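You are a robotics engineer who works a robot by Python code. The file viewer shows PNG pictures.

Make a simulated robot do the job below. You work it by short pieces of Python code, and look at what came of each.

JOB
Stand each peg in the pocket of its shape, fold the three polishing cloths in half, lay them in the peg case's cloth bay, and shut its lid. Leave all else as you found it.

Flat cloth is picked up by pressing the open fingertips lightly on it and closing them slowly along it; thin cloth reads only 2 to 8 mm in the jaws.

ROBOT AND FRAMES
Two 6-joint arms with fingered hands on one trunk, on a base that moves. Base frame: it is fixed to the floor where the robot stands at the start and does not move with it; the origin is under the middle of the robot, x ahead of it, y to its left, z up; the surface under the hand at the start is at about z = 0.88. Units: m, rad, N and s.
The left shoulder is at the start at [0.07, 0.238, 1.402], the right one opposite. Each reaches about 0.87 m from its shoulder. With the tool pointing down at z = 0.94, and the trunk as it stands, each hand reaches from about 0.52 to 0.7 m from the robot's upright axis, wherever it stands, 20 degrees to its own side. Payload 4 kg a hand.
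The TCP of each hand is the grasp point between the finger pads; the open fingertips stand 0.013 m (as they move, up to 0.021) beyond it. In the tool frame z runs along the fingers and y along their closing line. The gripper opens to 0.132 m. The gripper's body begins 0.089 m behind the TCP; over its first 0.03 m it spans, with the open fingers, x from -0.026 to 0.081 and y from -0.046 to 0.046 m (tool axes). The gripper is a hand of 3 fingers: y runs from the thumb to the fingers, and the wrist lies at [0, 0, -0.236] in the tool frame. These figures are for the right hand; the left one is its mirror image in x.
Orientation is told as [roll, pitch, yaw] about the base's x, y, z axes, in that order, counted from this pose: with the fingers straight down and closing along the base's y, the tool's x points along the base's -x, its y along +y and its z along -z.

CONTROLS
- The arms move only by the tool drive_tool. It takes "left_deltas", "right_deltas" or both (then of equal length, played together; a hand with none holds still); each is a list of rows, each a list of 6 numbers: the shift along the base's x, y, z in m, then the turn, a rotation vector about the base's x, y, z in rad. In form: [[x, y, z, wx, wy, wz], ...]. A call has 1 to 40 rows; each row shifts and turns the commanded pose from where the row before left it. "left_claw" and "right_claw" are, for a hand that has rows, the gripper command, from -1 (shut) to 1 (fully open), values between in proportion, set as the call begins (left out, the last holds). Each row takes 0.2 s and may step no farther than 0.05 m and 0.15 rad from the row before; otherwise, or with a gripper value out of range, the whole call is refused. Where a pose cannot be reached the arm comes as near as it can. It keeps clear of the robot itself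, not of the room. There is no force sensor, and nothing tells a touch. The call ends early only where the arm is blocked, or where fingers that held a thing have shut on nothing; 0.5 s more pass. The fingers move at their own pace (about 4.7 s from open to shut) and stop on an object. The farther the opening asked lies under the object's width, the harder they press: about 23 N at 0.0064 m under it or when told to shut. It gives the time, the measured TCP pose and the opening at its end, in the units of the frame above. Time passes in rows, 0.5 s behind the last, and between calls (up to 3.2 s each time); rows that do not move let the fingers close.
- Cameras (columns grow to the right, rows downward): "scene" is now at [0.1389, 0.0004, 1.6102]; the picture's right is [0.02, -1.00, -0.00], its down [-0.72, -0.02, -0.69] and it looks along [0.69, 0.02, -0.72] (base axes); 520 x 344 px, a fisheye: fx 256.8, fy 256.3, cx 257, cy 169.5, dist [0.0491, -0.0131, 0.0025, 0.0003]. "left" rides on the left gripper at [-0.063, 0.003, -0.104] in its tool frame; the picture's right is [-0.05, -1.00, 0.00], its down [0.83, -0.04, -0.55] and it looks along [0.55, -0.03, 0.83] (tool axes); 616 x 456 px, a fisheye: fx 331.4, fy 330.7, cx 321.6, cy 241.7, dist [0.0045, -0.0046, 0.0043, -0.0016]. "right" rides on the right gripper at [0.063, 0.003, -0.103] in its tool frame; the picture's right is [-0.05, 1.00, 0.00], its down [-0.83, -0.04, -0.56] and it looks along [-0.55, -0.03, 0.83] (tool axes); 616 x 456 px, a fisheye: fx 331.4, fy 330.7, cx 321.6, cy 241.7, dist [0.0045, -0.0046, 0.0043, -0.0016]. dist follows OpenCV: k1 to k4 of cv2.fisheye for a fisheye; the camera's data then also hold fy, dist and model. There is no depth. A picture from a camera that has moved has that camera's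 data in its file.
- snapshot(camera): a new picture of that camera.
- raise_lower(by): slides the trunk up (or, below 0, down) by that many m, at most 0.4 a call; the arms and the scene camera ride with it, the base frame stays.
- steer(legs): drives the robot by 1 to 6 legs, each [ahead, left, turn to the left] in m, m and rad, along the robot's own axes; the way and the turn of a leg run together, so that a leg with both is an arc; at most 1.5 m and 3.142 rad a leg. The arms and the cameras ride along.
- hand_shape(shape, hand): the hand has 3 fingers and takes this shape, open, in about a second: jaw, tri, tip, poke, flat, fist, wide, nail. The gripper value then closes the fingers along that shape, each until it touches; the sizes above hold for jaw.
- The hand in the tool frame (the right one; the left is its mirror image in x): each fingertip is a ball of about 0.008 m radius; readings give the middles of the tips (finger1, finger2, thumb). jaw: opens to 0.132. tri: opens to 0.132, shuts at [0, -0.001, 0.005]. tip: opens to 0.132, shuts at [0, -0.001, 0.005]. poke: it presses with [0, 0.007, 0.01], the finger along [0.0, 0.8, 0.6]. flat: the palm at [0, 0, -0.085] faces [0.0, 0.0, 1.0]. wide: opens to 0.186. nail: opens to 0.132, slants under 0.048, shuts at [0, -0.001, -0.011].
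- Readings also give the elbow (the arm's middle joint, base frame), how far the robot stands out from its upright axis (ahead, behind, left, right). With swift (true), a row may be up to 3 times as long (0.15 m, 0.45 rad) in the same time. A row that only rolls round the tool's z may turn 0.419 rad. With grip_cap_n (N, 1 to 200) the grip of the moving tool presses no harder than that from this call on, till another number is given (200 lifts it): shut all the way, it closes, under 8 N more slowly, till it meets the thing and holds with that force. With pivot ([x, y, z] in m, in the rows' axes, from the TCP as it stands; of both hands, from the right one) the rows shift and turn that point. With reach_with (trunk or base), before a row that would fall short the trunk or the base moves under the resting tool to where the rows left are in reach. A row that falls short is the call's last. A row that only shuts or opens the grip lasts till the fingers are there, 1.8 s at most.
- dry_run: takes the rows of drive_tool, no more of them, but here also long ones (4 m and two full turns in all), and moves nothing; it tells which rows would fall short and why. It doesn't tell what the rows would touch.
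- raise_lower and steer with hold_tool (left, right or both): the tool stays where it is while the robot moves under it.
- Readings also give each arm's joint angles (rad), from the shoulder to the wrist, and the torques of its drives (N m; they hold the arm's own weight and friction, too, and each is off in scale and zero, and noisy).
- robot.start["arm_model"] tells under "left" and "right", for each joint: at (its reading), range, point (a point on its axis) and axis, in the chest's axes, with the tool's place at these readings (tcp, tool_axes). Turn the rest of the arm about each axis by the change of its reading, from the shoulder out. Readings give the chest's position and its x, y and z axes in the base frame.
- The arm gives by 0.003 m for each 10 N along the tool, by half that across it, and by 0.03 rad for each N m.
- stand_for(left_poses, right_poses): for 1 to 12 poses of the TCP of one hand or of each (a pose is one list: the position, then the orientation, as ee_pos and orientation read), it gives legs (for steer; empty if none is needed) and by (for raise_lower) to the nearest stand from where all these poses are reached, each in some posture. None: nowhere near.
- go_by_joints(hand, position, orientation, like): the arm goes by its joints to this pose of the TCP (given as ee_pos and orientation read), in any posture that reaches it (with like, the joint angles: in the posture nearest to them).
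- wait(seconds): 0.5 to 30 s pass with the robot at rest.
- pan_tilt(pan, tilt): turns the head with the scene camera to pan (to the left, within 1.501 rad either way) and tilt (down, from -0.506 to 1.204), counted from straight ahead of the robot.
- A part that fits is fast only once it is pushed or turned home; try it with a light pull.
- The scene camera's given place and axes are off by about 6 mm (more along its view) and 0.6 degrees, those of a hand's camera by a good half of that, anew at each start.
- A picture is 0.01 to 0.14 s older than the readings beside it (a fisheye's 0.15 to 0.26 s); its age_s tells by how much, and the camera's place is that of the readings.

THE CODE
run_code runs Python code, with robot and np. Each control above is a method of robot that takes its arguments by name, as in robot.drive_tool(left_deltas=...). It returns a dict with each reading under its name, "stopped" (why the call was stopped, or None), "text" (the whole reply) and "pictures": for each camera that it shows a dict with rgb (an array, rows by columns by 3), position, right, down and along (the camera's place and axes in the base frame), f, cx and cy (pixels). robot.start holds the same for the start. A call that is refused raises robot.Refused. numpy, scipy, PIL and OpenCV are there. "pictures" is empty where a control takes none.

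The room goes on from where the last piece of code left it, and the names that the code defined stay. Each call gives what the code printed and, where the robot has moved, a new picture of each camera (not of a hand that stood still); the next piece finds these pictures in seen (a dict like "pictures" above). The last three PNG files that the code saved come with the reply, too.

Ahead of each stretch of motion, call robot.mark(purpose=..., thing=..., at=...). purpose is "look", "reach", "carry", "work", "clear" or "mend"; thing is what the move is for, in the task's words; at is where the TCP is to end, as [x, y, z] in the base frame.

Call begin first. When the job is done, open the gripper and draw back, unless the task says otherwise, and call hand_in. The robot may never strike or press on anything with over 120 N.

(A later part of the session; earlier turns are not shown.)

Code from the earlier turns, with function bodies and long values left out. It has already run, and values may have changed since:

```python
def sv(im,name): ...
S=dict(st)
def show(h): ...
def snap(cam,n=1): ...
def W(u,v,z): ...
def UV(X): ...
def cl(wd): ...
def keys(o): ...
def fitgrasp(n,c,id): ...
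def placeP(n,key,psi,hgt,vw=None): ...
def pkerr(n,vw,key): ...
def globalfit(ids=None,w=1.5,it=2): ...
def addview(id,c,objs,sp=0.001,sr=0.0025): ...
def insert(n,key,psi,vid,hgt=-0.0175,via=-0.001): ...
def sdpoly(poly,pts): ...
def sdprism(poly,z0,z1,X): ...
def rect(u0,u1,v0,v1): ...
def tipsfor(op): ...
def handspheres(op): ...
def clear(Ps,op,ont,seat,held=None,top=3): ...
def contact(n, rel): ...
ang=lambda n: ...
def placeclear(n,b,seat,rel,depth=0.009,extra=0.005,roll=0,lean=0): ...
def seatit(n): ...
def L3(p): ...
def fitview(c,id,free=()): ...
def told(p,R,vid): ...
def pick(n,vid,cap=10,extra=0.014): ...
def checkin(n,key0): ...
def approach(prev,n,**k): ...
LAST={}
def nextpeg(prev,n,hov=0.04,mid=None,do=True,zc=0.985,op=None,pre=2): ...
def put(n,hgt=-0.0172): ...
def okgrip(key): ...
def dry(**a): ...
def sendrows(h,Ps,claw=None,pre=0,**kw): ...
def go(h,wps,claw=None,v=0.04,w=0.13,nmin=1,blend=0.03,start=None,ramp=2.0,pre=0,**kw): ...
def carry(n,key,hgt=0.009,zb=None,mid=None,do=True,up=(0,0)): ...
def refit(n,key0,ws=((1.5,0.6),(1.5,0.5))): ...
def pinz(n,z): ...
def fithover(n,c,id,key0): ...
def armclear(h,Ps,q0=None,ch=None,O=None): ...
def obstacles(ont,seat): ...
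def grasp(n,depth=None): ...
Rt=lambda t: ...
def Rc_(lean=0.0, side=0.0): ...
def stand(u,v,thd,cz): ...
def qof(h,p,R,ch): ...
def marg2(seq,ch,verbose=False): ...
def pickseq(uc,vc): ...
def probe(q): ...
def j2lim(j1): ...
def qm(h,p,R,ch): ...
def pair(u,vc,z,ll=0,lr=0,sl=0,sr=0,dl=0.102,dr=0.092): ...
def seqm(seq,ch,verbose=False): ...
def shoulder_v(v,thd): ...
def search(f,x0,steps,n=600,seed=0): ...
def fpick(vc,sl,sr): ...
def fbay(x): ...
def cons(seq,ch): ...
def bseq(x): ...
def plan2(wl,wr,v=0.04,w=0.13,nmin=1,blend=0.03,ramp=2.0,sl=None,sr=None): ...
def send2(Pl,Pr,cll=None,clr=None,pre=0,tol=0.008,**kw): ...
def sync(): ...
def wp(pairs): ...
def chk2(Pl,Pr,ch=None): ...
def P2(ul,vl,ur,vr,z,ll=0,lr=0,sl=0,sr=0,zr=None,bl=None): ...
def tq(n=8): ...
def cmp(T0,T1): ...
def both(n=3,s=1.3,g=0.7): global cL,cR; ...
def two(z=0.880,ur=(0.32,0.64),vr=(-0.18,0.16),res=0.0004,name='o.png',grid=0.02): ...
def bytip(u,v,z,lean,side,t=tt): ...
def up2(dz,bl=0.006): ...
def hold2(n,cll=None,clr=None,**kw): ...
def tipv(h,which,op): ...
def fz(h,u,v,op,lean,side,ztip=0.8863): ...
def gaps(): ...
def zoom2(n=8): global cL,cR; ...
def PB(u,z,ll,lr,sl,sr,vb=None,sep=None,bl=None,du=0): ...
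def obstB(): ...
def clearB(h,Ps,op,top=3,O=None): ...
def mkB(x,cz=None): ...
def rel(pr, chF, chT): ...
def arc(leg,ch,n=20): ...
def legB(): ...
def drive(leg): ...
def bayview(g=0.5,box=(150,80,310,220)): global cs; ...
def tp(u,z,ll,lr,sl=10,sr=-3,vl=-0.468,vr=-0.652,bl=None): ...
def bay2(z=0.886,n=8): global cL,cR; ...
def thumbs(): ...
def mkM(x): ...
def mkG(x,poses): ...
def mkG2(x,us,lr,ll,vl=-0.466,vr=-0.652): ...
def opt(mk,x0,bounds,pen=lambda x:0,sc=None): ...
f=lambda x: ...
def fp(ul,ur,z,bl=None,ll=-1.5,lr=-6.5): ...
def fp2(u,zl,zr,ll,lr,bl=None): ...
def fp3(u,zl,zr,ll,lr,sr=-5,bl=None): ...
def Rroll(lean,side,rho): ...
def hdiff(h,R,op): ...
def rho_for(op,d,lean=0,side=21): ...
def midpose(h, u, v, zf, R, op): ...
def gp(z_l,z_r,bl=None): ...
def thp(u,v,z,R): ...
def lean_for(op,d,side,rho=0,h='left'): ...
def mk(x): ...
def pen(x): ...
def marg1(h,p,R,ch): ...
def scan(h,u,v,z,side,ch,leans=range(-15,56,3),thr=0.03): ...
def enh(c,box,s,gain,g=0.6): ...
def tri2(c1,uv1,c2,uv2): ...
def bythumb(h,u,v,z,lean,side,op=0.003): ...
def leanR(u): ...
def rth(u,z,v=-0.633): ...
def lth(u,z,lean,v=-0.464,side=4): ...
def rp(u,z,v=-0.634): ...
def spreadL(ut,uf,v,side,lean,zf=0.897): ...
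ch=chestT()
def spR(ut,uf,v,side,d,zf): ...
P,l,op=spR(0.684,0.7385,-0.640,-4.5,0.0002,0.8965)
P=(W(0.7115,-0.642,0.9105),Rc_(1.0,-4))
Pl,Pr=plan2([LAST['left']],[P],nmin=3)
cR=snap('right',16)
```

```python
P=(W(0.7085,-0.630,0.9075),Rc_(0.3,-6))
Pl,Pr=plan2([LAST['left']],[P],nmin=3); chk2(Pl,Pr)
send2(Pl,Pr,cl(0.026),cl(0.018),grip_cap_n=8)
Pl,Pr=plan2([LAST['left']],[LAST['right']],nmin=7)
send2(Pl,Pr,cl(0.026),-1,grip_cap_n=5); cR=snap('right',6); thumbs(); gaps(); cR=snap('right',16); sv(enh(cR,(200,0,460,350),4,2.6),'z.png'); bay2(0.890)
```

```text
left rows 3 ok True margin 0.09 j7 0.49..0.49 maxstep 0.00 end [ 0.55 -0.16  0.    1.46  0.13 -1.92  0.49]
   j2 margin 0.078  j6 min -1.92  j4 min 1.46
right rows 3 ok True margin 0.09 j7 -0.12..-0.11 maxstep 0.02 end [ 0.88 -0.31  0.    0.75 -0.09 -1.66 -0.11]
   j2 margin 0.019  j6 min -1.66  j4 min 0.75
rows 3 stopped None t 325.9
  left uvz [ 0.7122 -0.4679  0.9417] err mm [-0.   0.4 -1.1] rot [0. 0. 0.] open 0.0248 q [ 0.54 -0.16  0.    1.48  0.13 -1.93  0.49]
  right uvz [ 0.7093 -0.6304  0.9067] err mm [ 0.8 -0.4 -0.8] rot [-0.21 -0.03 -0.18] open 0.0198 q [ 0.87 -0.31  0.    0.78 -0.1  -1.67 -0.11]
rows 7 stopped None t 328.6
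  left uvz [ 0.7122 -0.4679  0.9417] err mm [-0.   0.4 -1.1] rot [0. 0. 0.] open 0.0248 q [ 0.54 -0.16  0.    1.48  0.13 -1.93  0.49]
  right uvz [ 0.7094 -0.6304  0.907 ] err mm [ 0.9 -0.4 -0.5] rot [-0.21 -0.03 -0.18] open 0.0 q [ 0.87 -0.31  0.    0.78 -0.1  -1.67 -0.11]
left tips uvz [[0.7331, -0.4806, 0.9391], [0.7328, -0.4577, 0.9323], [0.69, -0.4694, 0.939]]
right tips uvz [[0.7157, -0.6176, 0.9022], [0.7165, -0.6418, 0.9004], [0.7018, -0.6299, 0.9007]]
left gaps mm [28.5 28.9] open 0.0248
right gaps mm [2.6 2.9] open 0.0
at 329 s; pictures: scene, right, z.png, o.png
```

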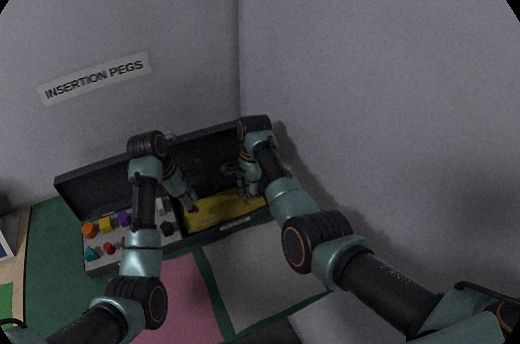

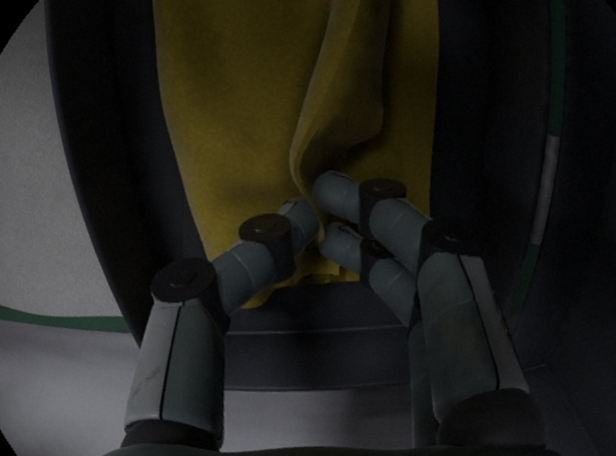

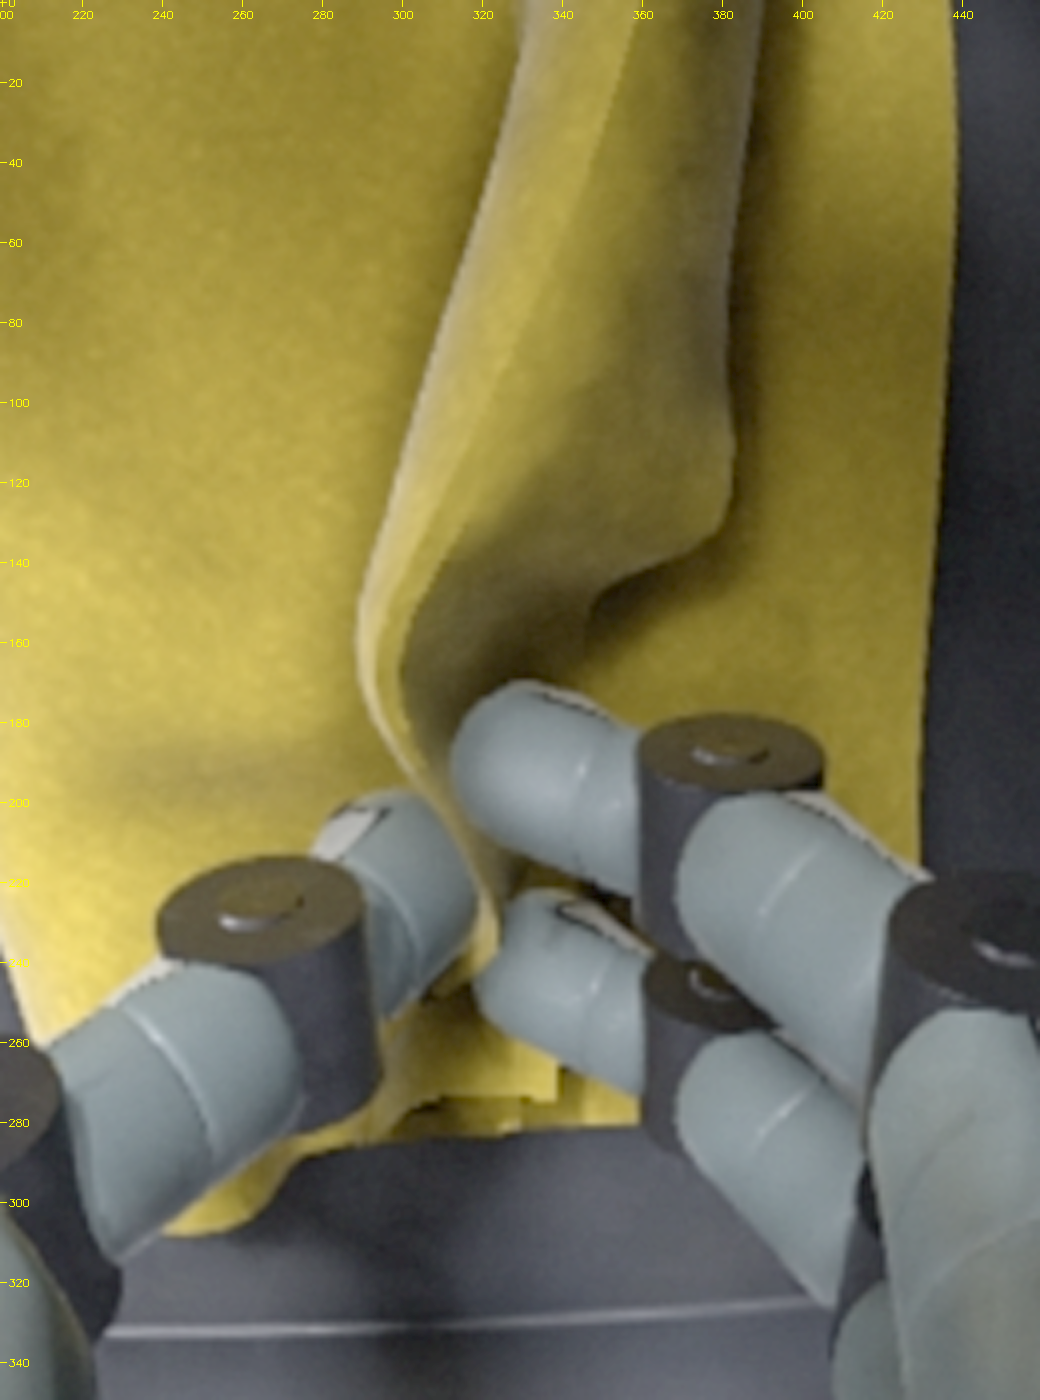

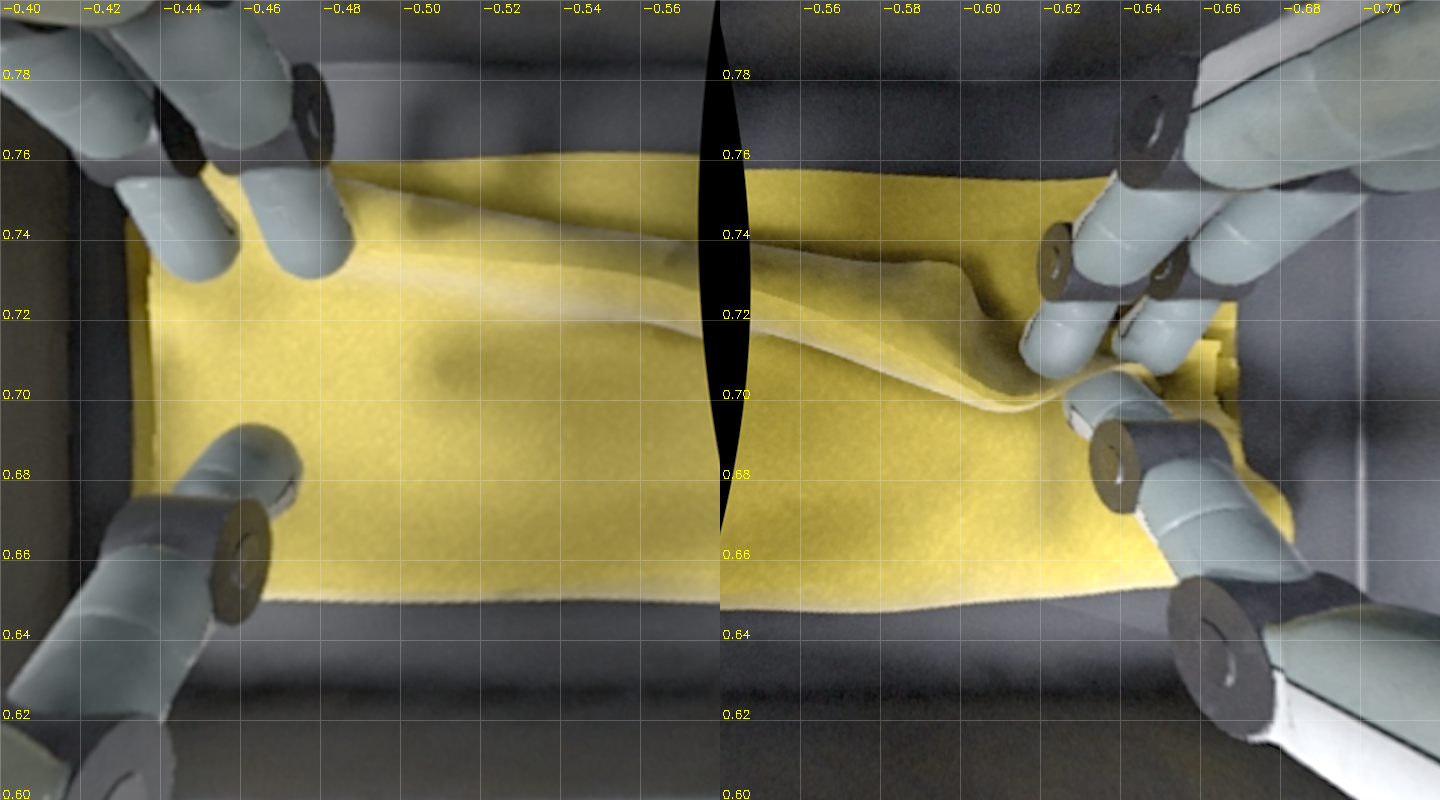

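```python
P=(W(0.7095,-0.630,0.9255),Rc_(0,-6))
Pl,Pr=plan2([LAST['left']],[P],v=0.006); chk2(Pl,Pr)
send2(Pl,Pr,cl(0.026),-1,grip_cap_n=5); thumbs(); gaps(); cR=snap('right',16); sv(enh(cR,(200,0,460,350),4,2.6),'z.png'); bay2(0.890); cs=snap('scene',20); sv(enh(cs,(175,165,285,240),10,2.0),'s.png')
```

```text
left rows 5 ok True margin 0.09 j7 0.49..0.49 maxstep 0.00 end [ 0.55 -0.16  0.    1.46  0.13 -1.92  0.49]
   j2 margin 0.079  j6 min -1.92  j4 min 1.46
right rows 5 ok True margin 0.09 j7 -0.11..-0.11 maxstep 0.01 end [ 0.9  -0.31  0.    0.78 -0.09 -1.71 -0.11]
   j2 margin 0.018  j6 min -1.71  j4 min 0.75
rows 5 stopped None t 330.0
  left uvz [ 0.7121 -0.4679  0.9418] err mm [-0.1  0.4 -1. ] rot [0. 0. 0.] open 0.0248 q [ 0.54 -0.16  0.    1.48  0.13 -1.93  0.49]
  right uvz [ 0.7098 -0.63    0.9248] err mm [ 0.3 -0.  -0.7] rot [-0.03  0.23 -0.27] open 0.0 q [ 0.89 -0.32  0.    0.8  -0.1  -1.72 -0.1 ]
left tips uvz [[0.733, -0.4806, 0.9392], [0.7327, -0.4577, 0.9324], [0.6899, -0.4694, 0.9391]]
right tips uvz [[0.716, -0.6173, 0.92], [0.7154, -0.641, 0.9178], [0.7027, -0.6293, 0.9201]]
left gaps mm [28.5 28.9] open 0.0248
right gaps mm [1.9 1.4] open 0.0
at 330 s; pictures: scene, right, z.png, o.png, s.png
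```

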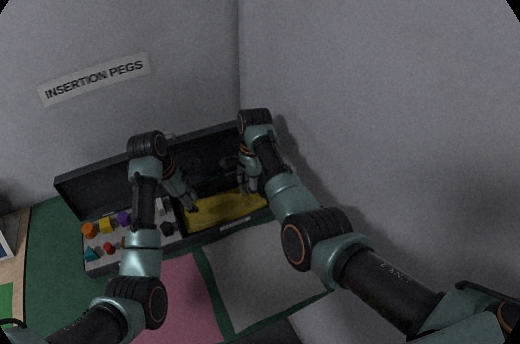

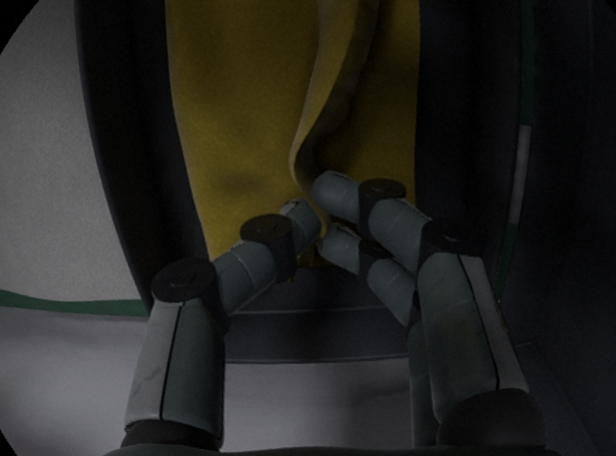

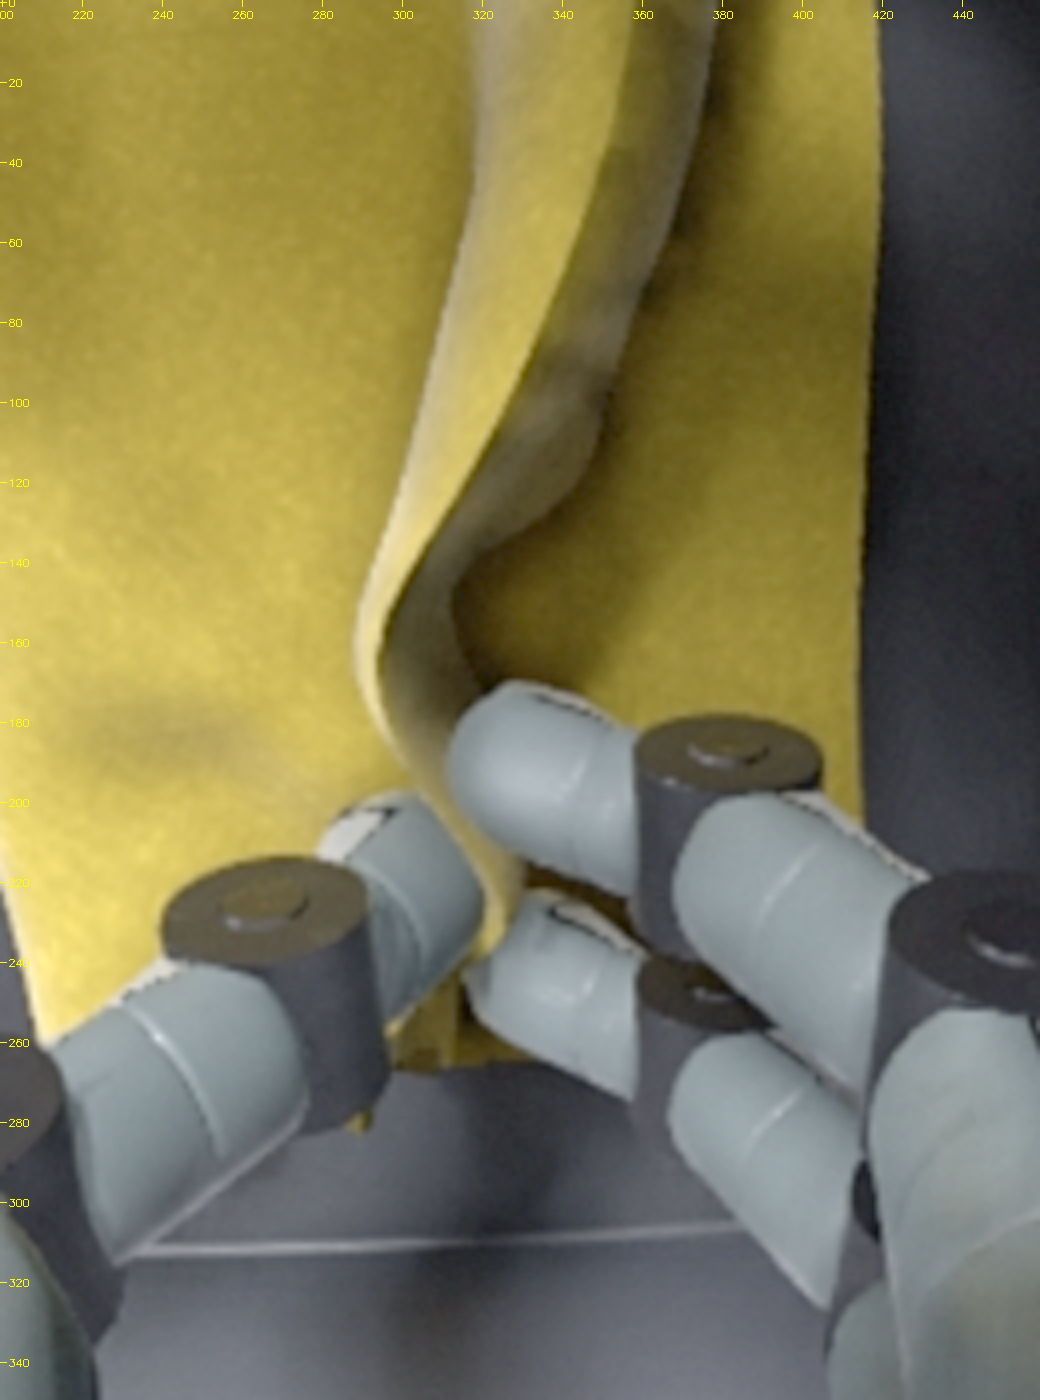

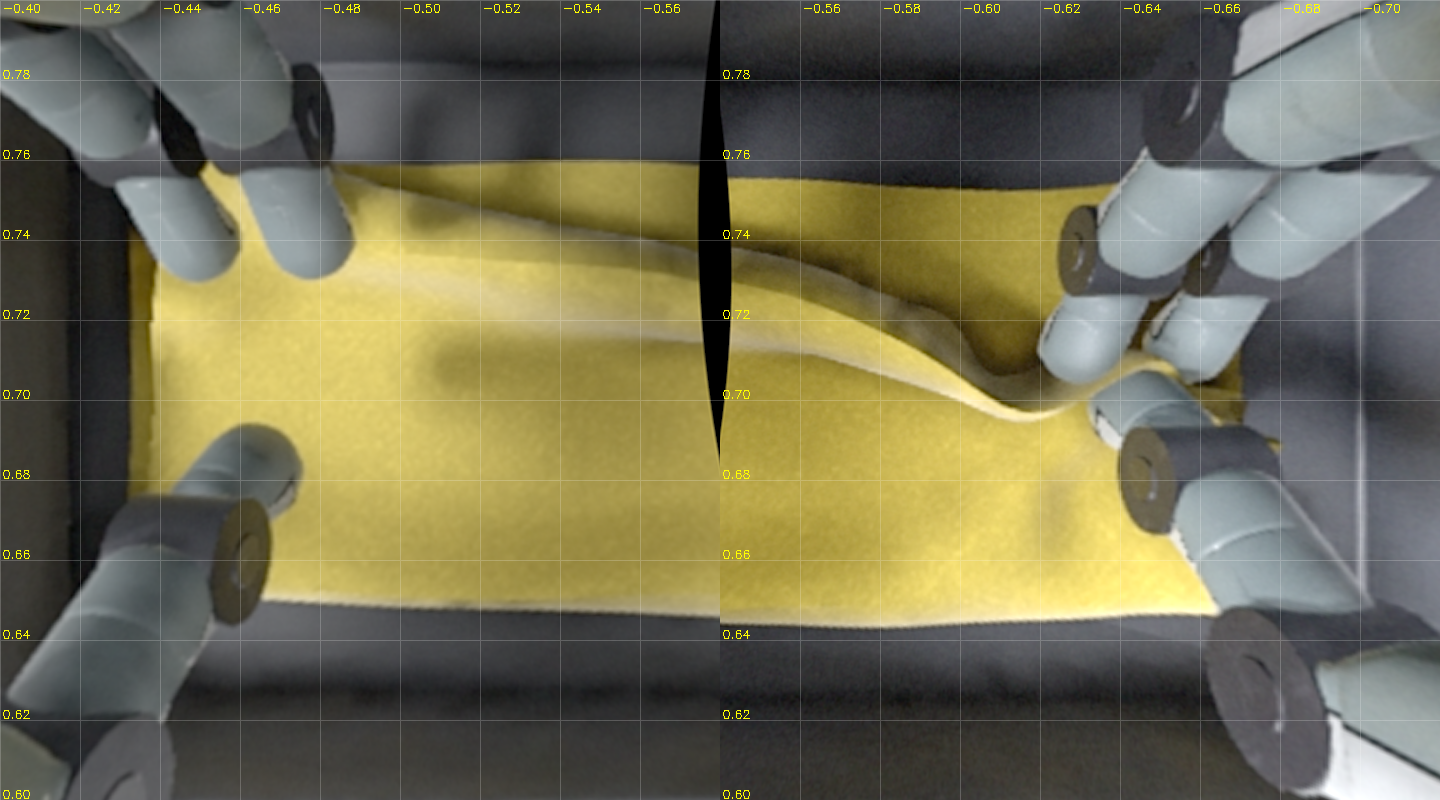

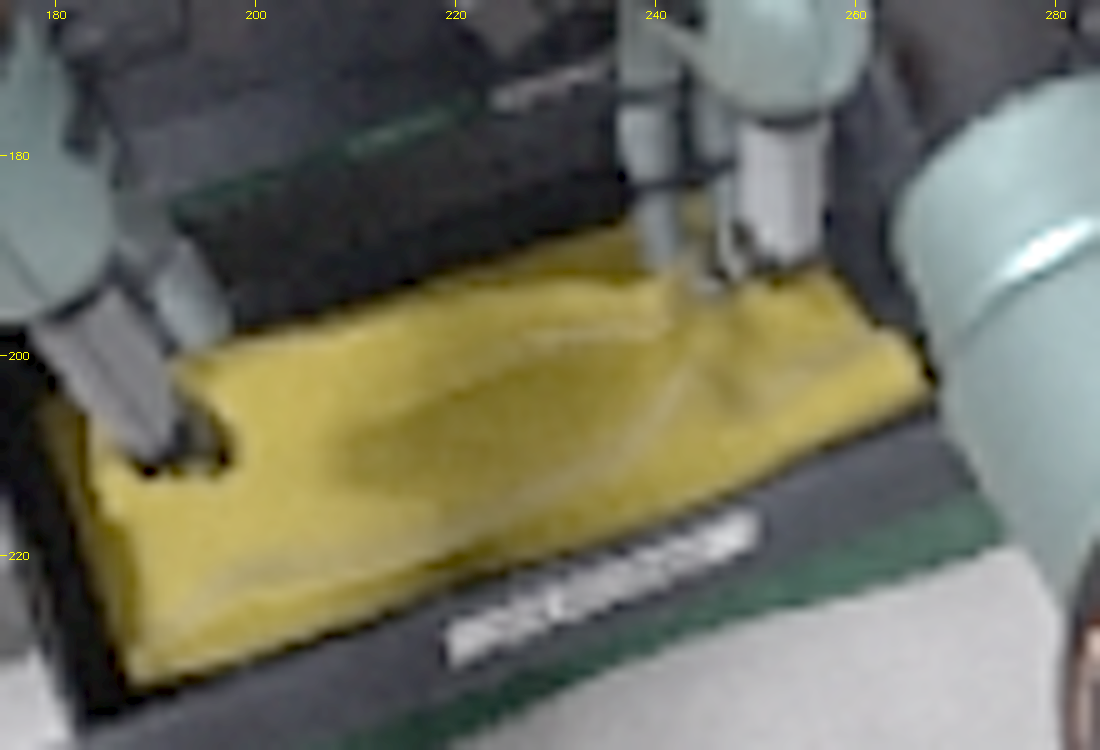

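```python
print(scan('right',0.730,-0.631,0.927,-8,ch,range(-3,20,1),thr=0.008))
P=(W(0.730,-0.631,0.927),Rc_(6.5,-8))
Pl,Pr=plan2([LAST['left']],[P],v=0.006); chk2(Pl,Pr)
send2(Pl,Pr,cl(0.026),-1,grip_cap_n=5); thumbs(); gaps(); cR=snap('right',16); sv(enh(cR,(200,0,460,350),4,2.6),'z.png'); bay2(0.890); cs=snap('scene',20); sv(enh(cs,(175,165,285,240),10,2.0),'s.png')
```

```text
(3, 0.048, (0, 9))
left rows 6 ok True margin 0.09 j7 0.49..0.49 maxstep 0.00 end [ 0.55 -0.16  0.    1.46  0.13 -1.92  0.49]
   j2 margin 0.079  j6 min -1.92  j4 min 1.46
right rows 6 ok True margin 0.09 j7 -0.12..-0.11 maxstep 0.02 end [ 0.87 -0.3   0.    0.83 -0.04 -1.62 -0.12]
   j2 margin 0.017  j6 min -1.71  j4 min 0.78
rows 6 stopped None t 331.4
  left uvz [ 0.7122 -0.4679  0.9417] err mm [-0.   0.4 -1.1] rot [0. 0. 0.] open 0.0248 q [ 0.54 -0.16  0.    1.48  0.13 -1.93  0.49]
  right uvz [ 0.7304 -0.6312  0.9265] err mm [ 0.4 -0.2 -0.5] rot [ 0.06  0.1  -0.  ] open 0.0 q [ 0.86 -0.3   0.    0.86 -0.04 -1.64 -0.12]
left tips uvz [[0.7331, -0.4806, 0.9391], [0.7328, -0.4577, 0.9323], [0.69, -0.4694, 0.939]]
right tips uvz [[0.7373, -0.6183, 0.9229], [0.7368, -0.6419, 0.9198], [0.724, -0.6302, 0.921]]
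left gaps mm [28.5 28.9] open 0.0248
right gaps mm [1.9 1.4] open 0.0
at 331 s; pictures: scene, right, z.png, o.png, s.png
```

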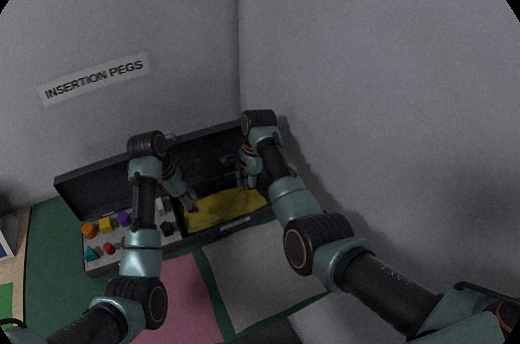

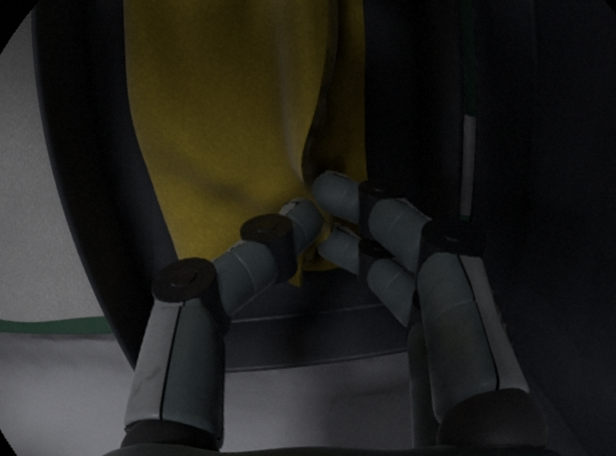

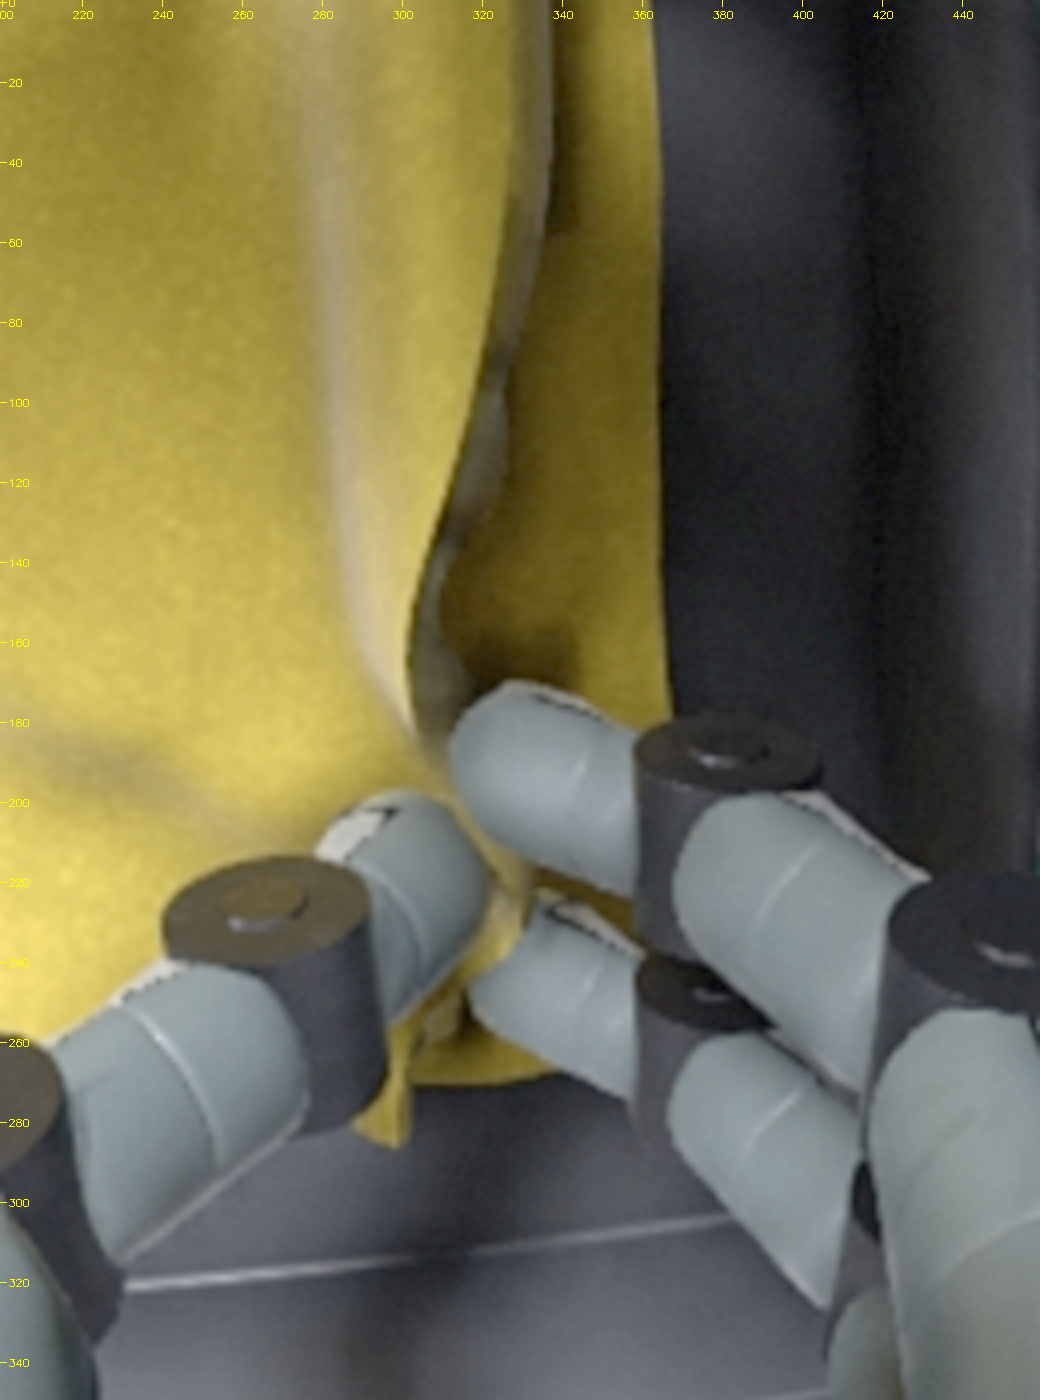

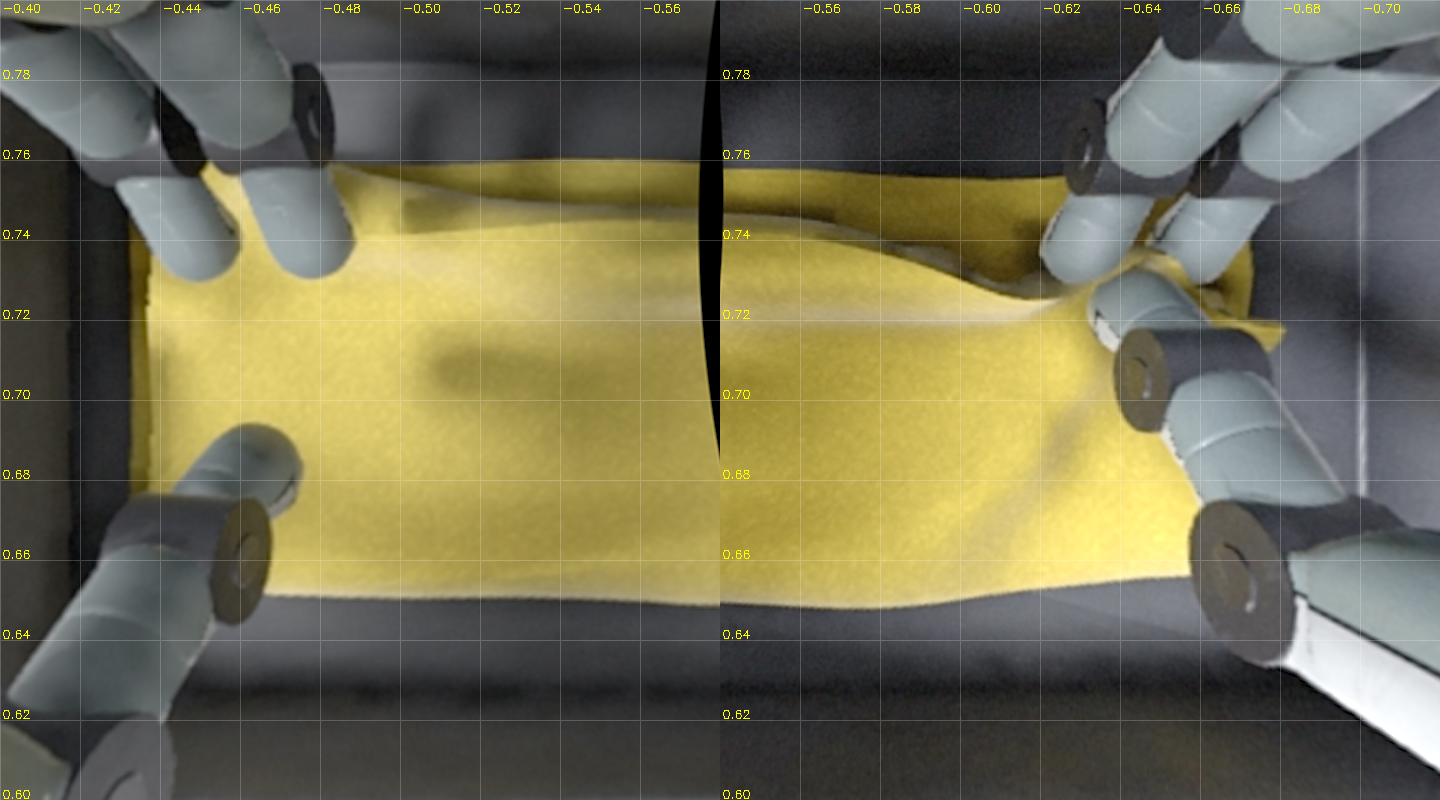

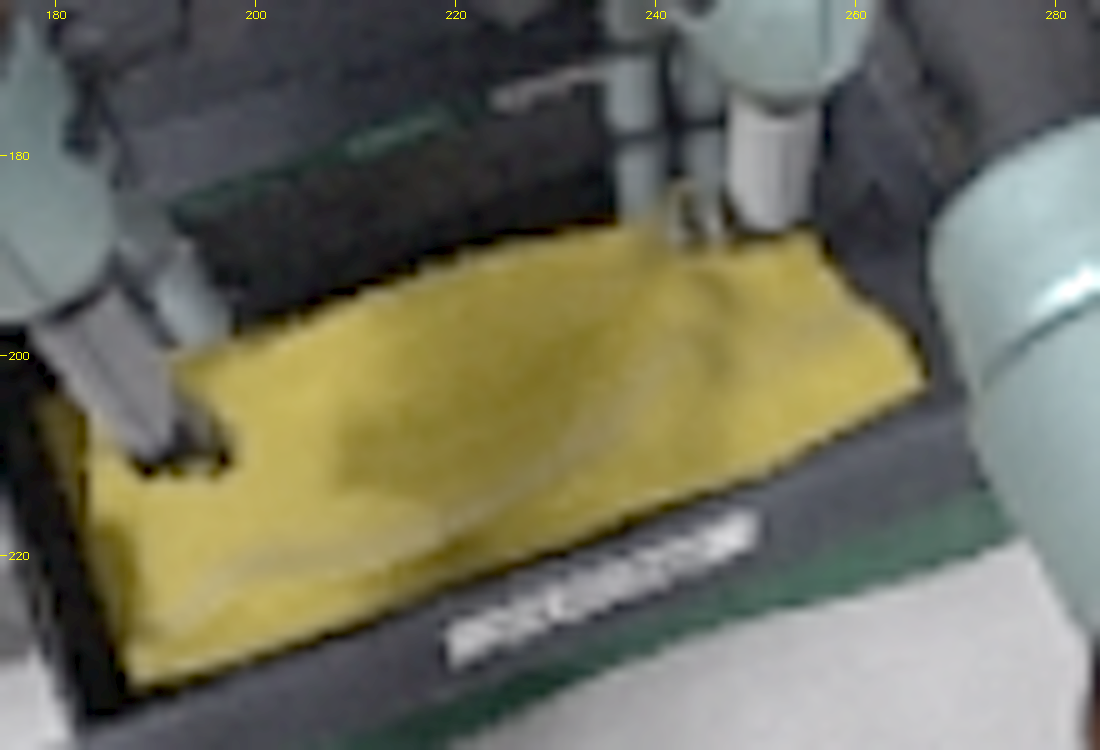

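```python
P=(W(0.733,-0.631,0.930),Rc_(7,-8))
Pl,Pr=plan2([LAST['left']],[P],nmin=5); chk2(Pl,Pr)
send2(Pl,Pr,cl(0.026),cl(0.026),grip_cap_n=5); cR=snap('right',6); thumbs(); gaps(); cR=snap('right',16); sv(enh(cR,(200,0,460,350),4,2.6),'z.png'); bay2(0.890); cs=snap('scene',20); sv(enh(cs,(175,165,285,240),10,2.0),'s.png')
```

```text
left rows 5 ok True margin 0.09 j7 0.49..0.49 maxstep 0.00 end [ 0.55 -0.16  0.    1.46  0.13 -1.92  0.49]
   j2 margin 0.079  j6 min -1.92  j4 min 1.46
right rows 5 ok True margin 0.10 j7 -0.12..-0.12 maxstep 0.00 end [ 0.87 -0.3   0.    0.83 -0.04 -1.62 -0.12]
   j2 margin 0.025  j6 min -1.62  j4 min 0.83
rows 5 stopped None t 332.7
  left uvz [ 0.7122 -0.4679  0.9417] err mm [-0.   0.4 -1.1] rot [0. 0. 0.] open 0.0248 q [ 0.54 -0.16  0.    1.48  0.13 -1.93  0.49]
  right uvz [ 0.7333 -0.6311  0.9289] err mm [ 0.3 -0.1 -1.1] rot [-0.15  0.27  0.03] open 0.0271 q [ 0.86 -0.3   0.    0.85 -0.05 -1.63 -0.12]
left tips uvz [[0.7331, -0.4806, 0.9391], [0.7328, -0.4577, 0.9323], [0.69, -0.4694, 0.939]]
right tips uvz [[0.7549, -0.619, 0.928], [0.7552, -0.6434, 0.9243], [0.7118, -0.6302, 0.9228]]
left gaps mm [28.5 28.9] open 0.0248
right gaps mm [28.8 29.4] open 0.0271
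at 333 s; pictures: scene, right, z.png, o.png, s.png
```

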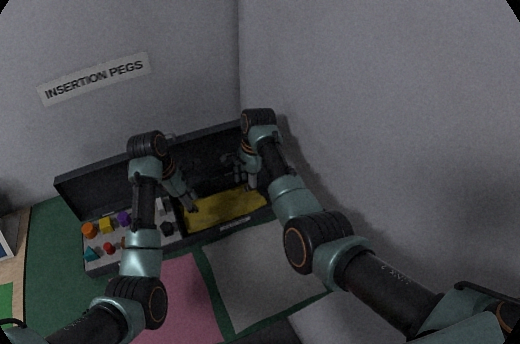

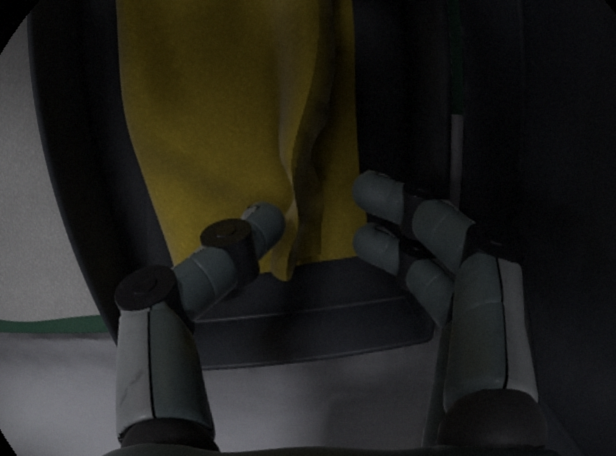

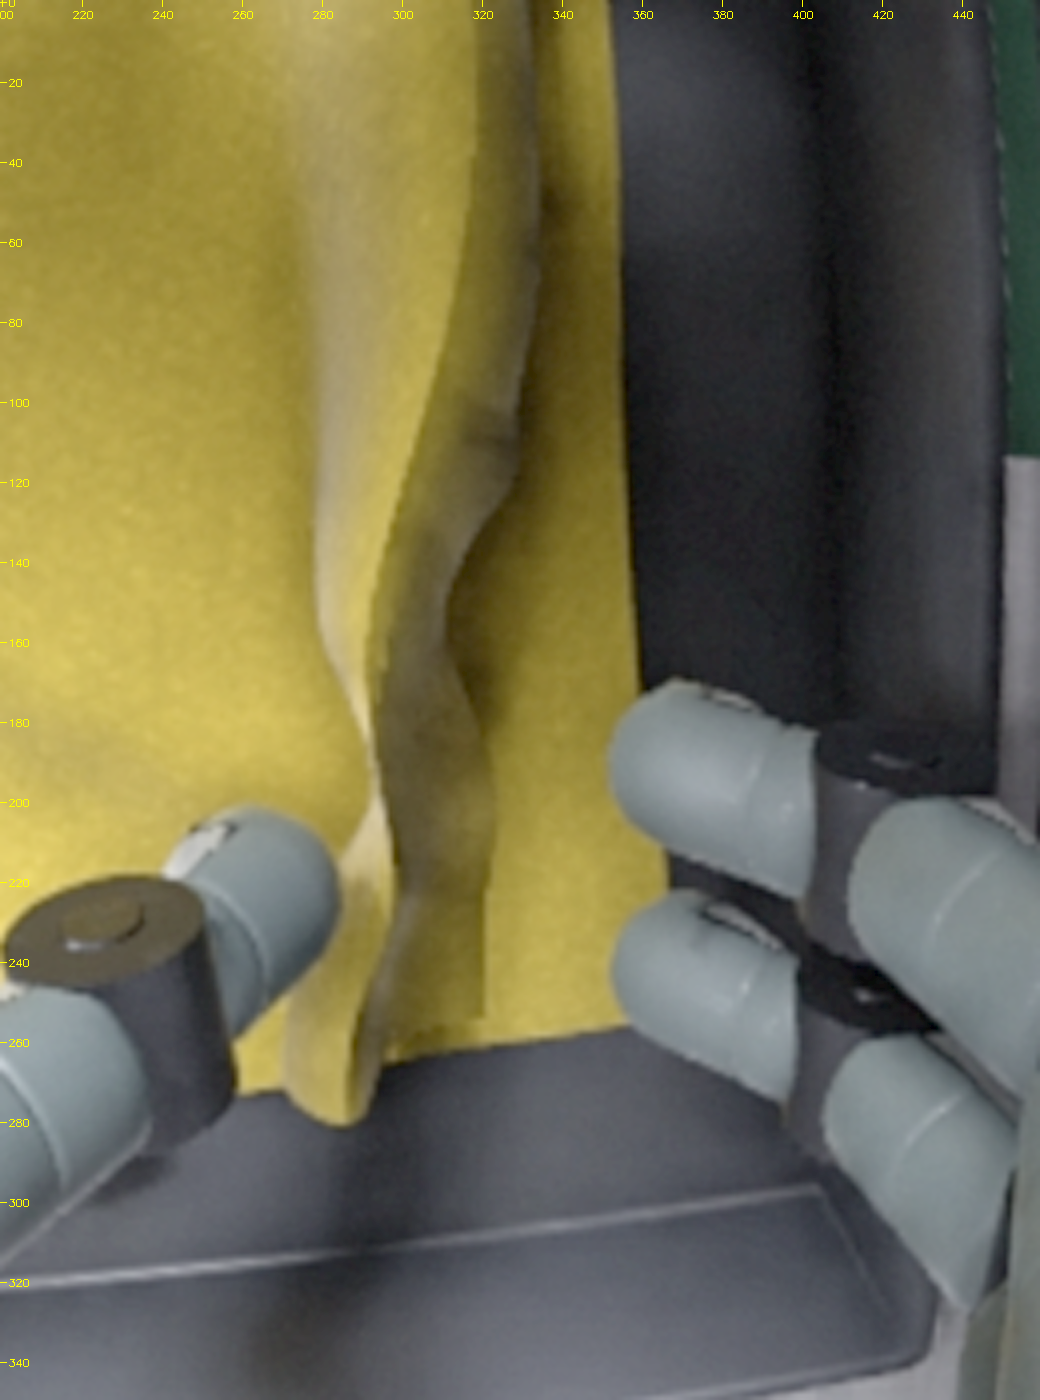

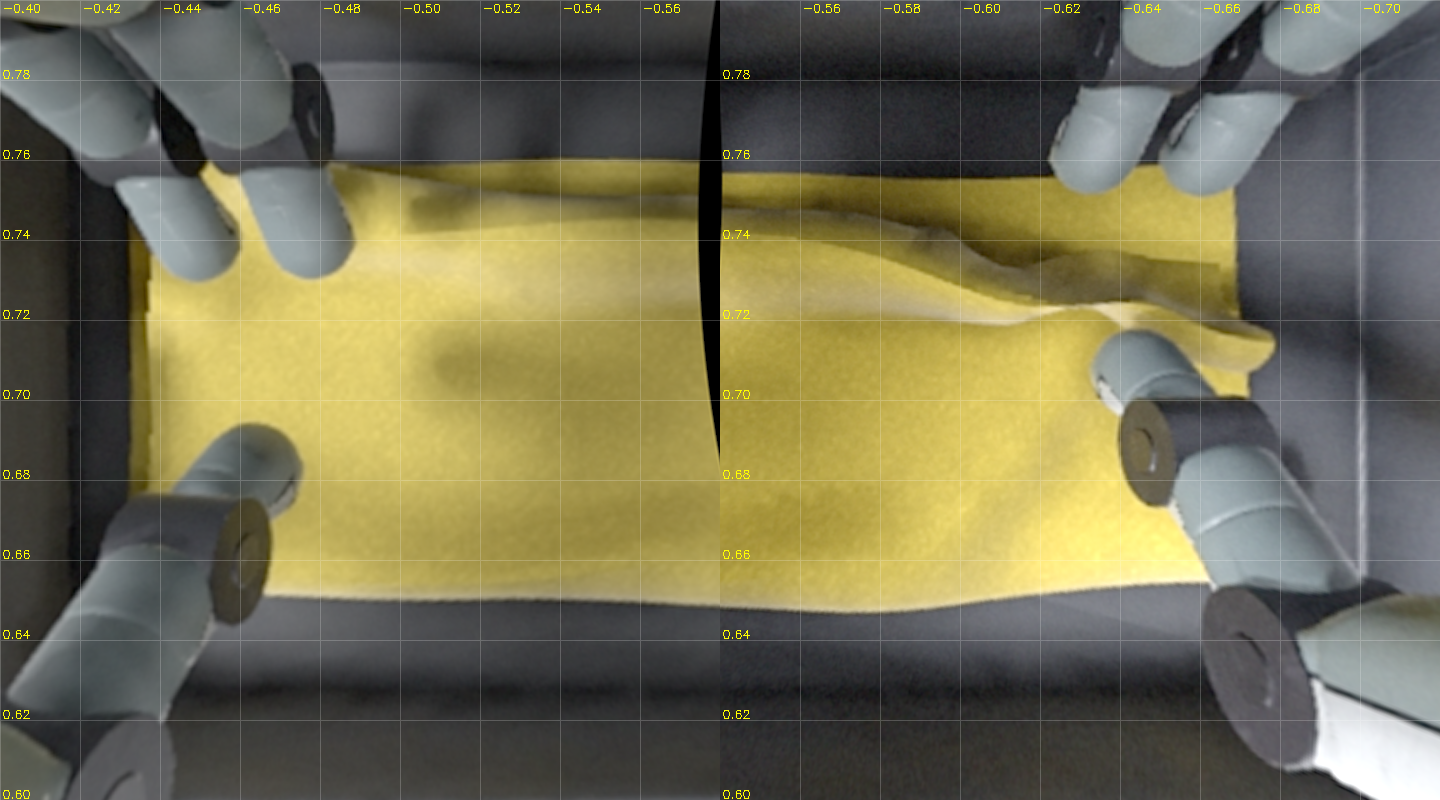

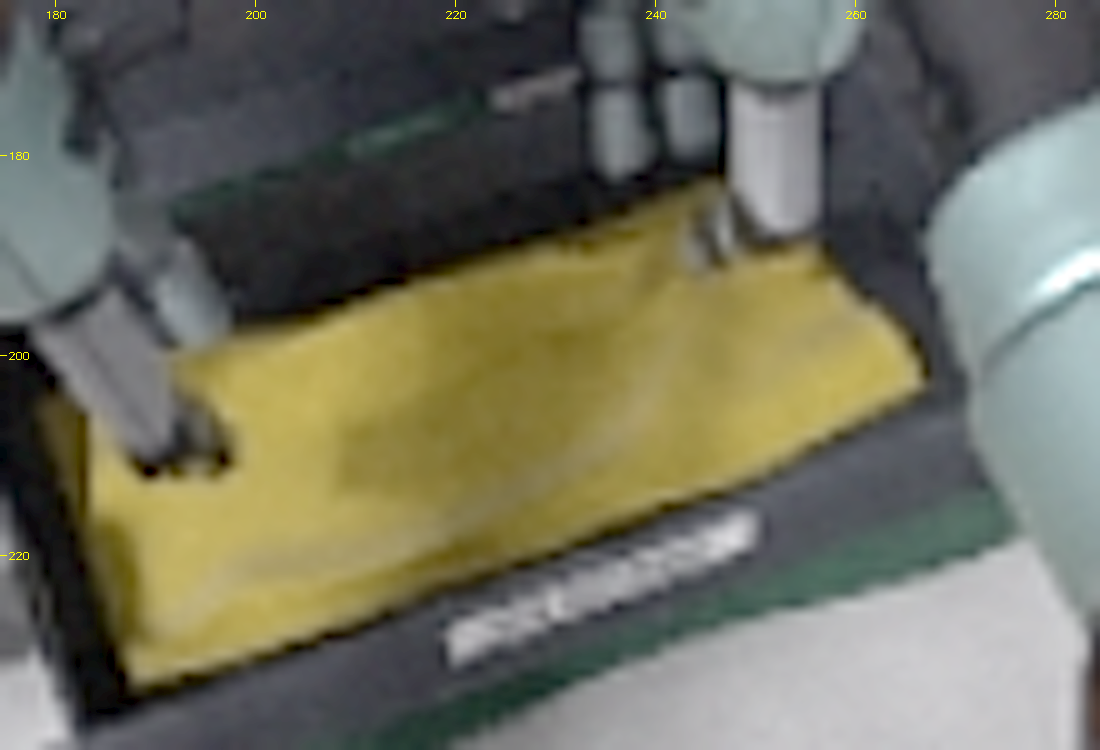

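```python
def byf(uf,zf,lean,v=-0.637,side=-4,op=0.008):
    R=Rc_(lean,side); p=W(uf,0,zf)-R@tipv('right','outer',op); return (W(UV(p)[0],v,p[2]),R)
for uf in(0.724,0.74,0.754): print(uf,scan('right',uf-0.012,-0.637,0.908,-4,ch,range(-5,20,1),thr=0.008))
A=byf(0.737,0.921,2); B=byf(0.731,0.909,0.5); C=byf(0.724,0.9017,-0.5)
Pl,Pr=plan2([LAST['left']],[A],nmin=4); chk2(Pl,Pr)
send2(Pl,Pr,cl(0.026),cl(0.008),grip_cap_n=8)
Pl,Pr=plan2([LAST['left']+(0.003,),LAST['left']],[B+(0.003,),C],v=0.006); chk2(Pl,Pr)
send2(Pl,Pr,cl(0.026),cl(0.008),grip_cap_n=8); thumbs(); gaps(); cR=snap('right',16); sv(enh(cR,(200,0,460,350),4,2.6),'z.png'); bay2(0.890)
```

```text
0.724 (-1, 0.032, (-3, 2))
0.74 (2, 0.034, (1, 6))
0.754 (6, 0.035, (4, 9))
left rows 4 ok True margin 0.09 j7 0.49..0.49 maxstep 0.00 end [ 0.55 -0.16  0.    1.46  0.13 -1.92  0.49]
   j2 margin 0.078  j6 min -1.92  j4 min 1.46
right rows 4 ok True margin 0.09 j7 -0.12..-0.10 maxstep 0.05 end [ 0.94 -0.31  0.    0.71 -0.11 -1.64 -0.1 ]
   j2 margin 0.026  j6 min -1.64  j4 min 0.71
rows 4 stopped None t 334.0
  left uvz [ 0.7122 -0.4679  0.9417] err mm [-0.   0.4 -1.1] rot [0. 0. 0.] open 0.0248 q [ 0.54 -0.16  0.    1.48  0.13 -1.93  0.49]
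  right uvz [ 0.7253 -0.6375  0.9254] err mm [ 0.5 -0.5 -1.3] rot [0.02 0.23 0.  ] open 0.0102 q [ 0.93 -0.31  0.    0.72 -0.11 -1.65 -0.1 ]
left rows 6 ok True margin 0.09 j7 0.49..0.49 maxstep 0.00 end [ 0.55 -0.16  0.    1.46  0.13 -1.92  0.49]
   j2 margin 0.078  j6 min -1.92  j4 min 1.46
right rows 6 ok True margin 0.09 j7 -0.10..-0.10 maxstep 0.02 end [ 0.92 -0.31  0.    0.67 -0.11 -1.64 -0.1 ]
   j2 margin 0.026  j6 min -1.64  j4 min 0.67
rows 6 stopped None t 335.6
  left uvz [ 0.7122 -0.4679  0.9417] err mm [-0.   0.4 -1.1] rot [0. 0. 0.] open 0.0248 q [ 0.54 -0.16  0.    1.48  0.13 -1.93  0.49]
  right uvz [ 0.7135 -0.6374  0.9068] err mm [ 1.4 -0.4 -1.1] rot [-0.17 -0.25 -0.2 ] open 0.0076 q [ 0.91 -0.31  0.    0.7  -0.12 -1.65 -0.1 ]
left tips uvz [[0.7331, -0.4806, 0.9391], [0.7328, -0.4577, 0.9323], [0.69, -0.4694, 0.939]]
right tips uvz [[0.7244, -0.625, 0.9026], [0.726, -0.6488, 0.8998], [0.6998, -0.6367, 0.9028]]
left gaps mm [28.5 28.9] open 0.0248
right gaps mm [11.3 13.1] open 0.0076
at 336 s; pictures: scene, right, z.png, o.png
```

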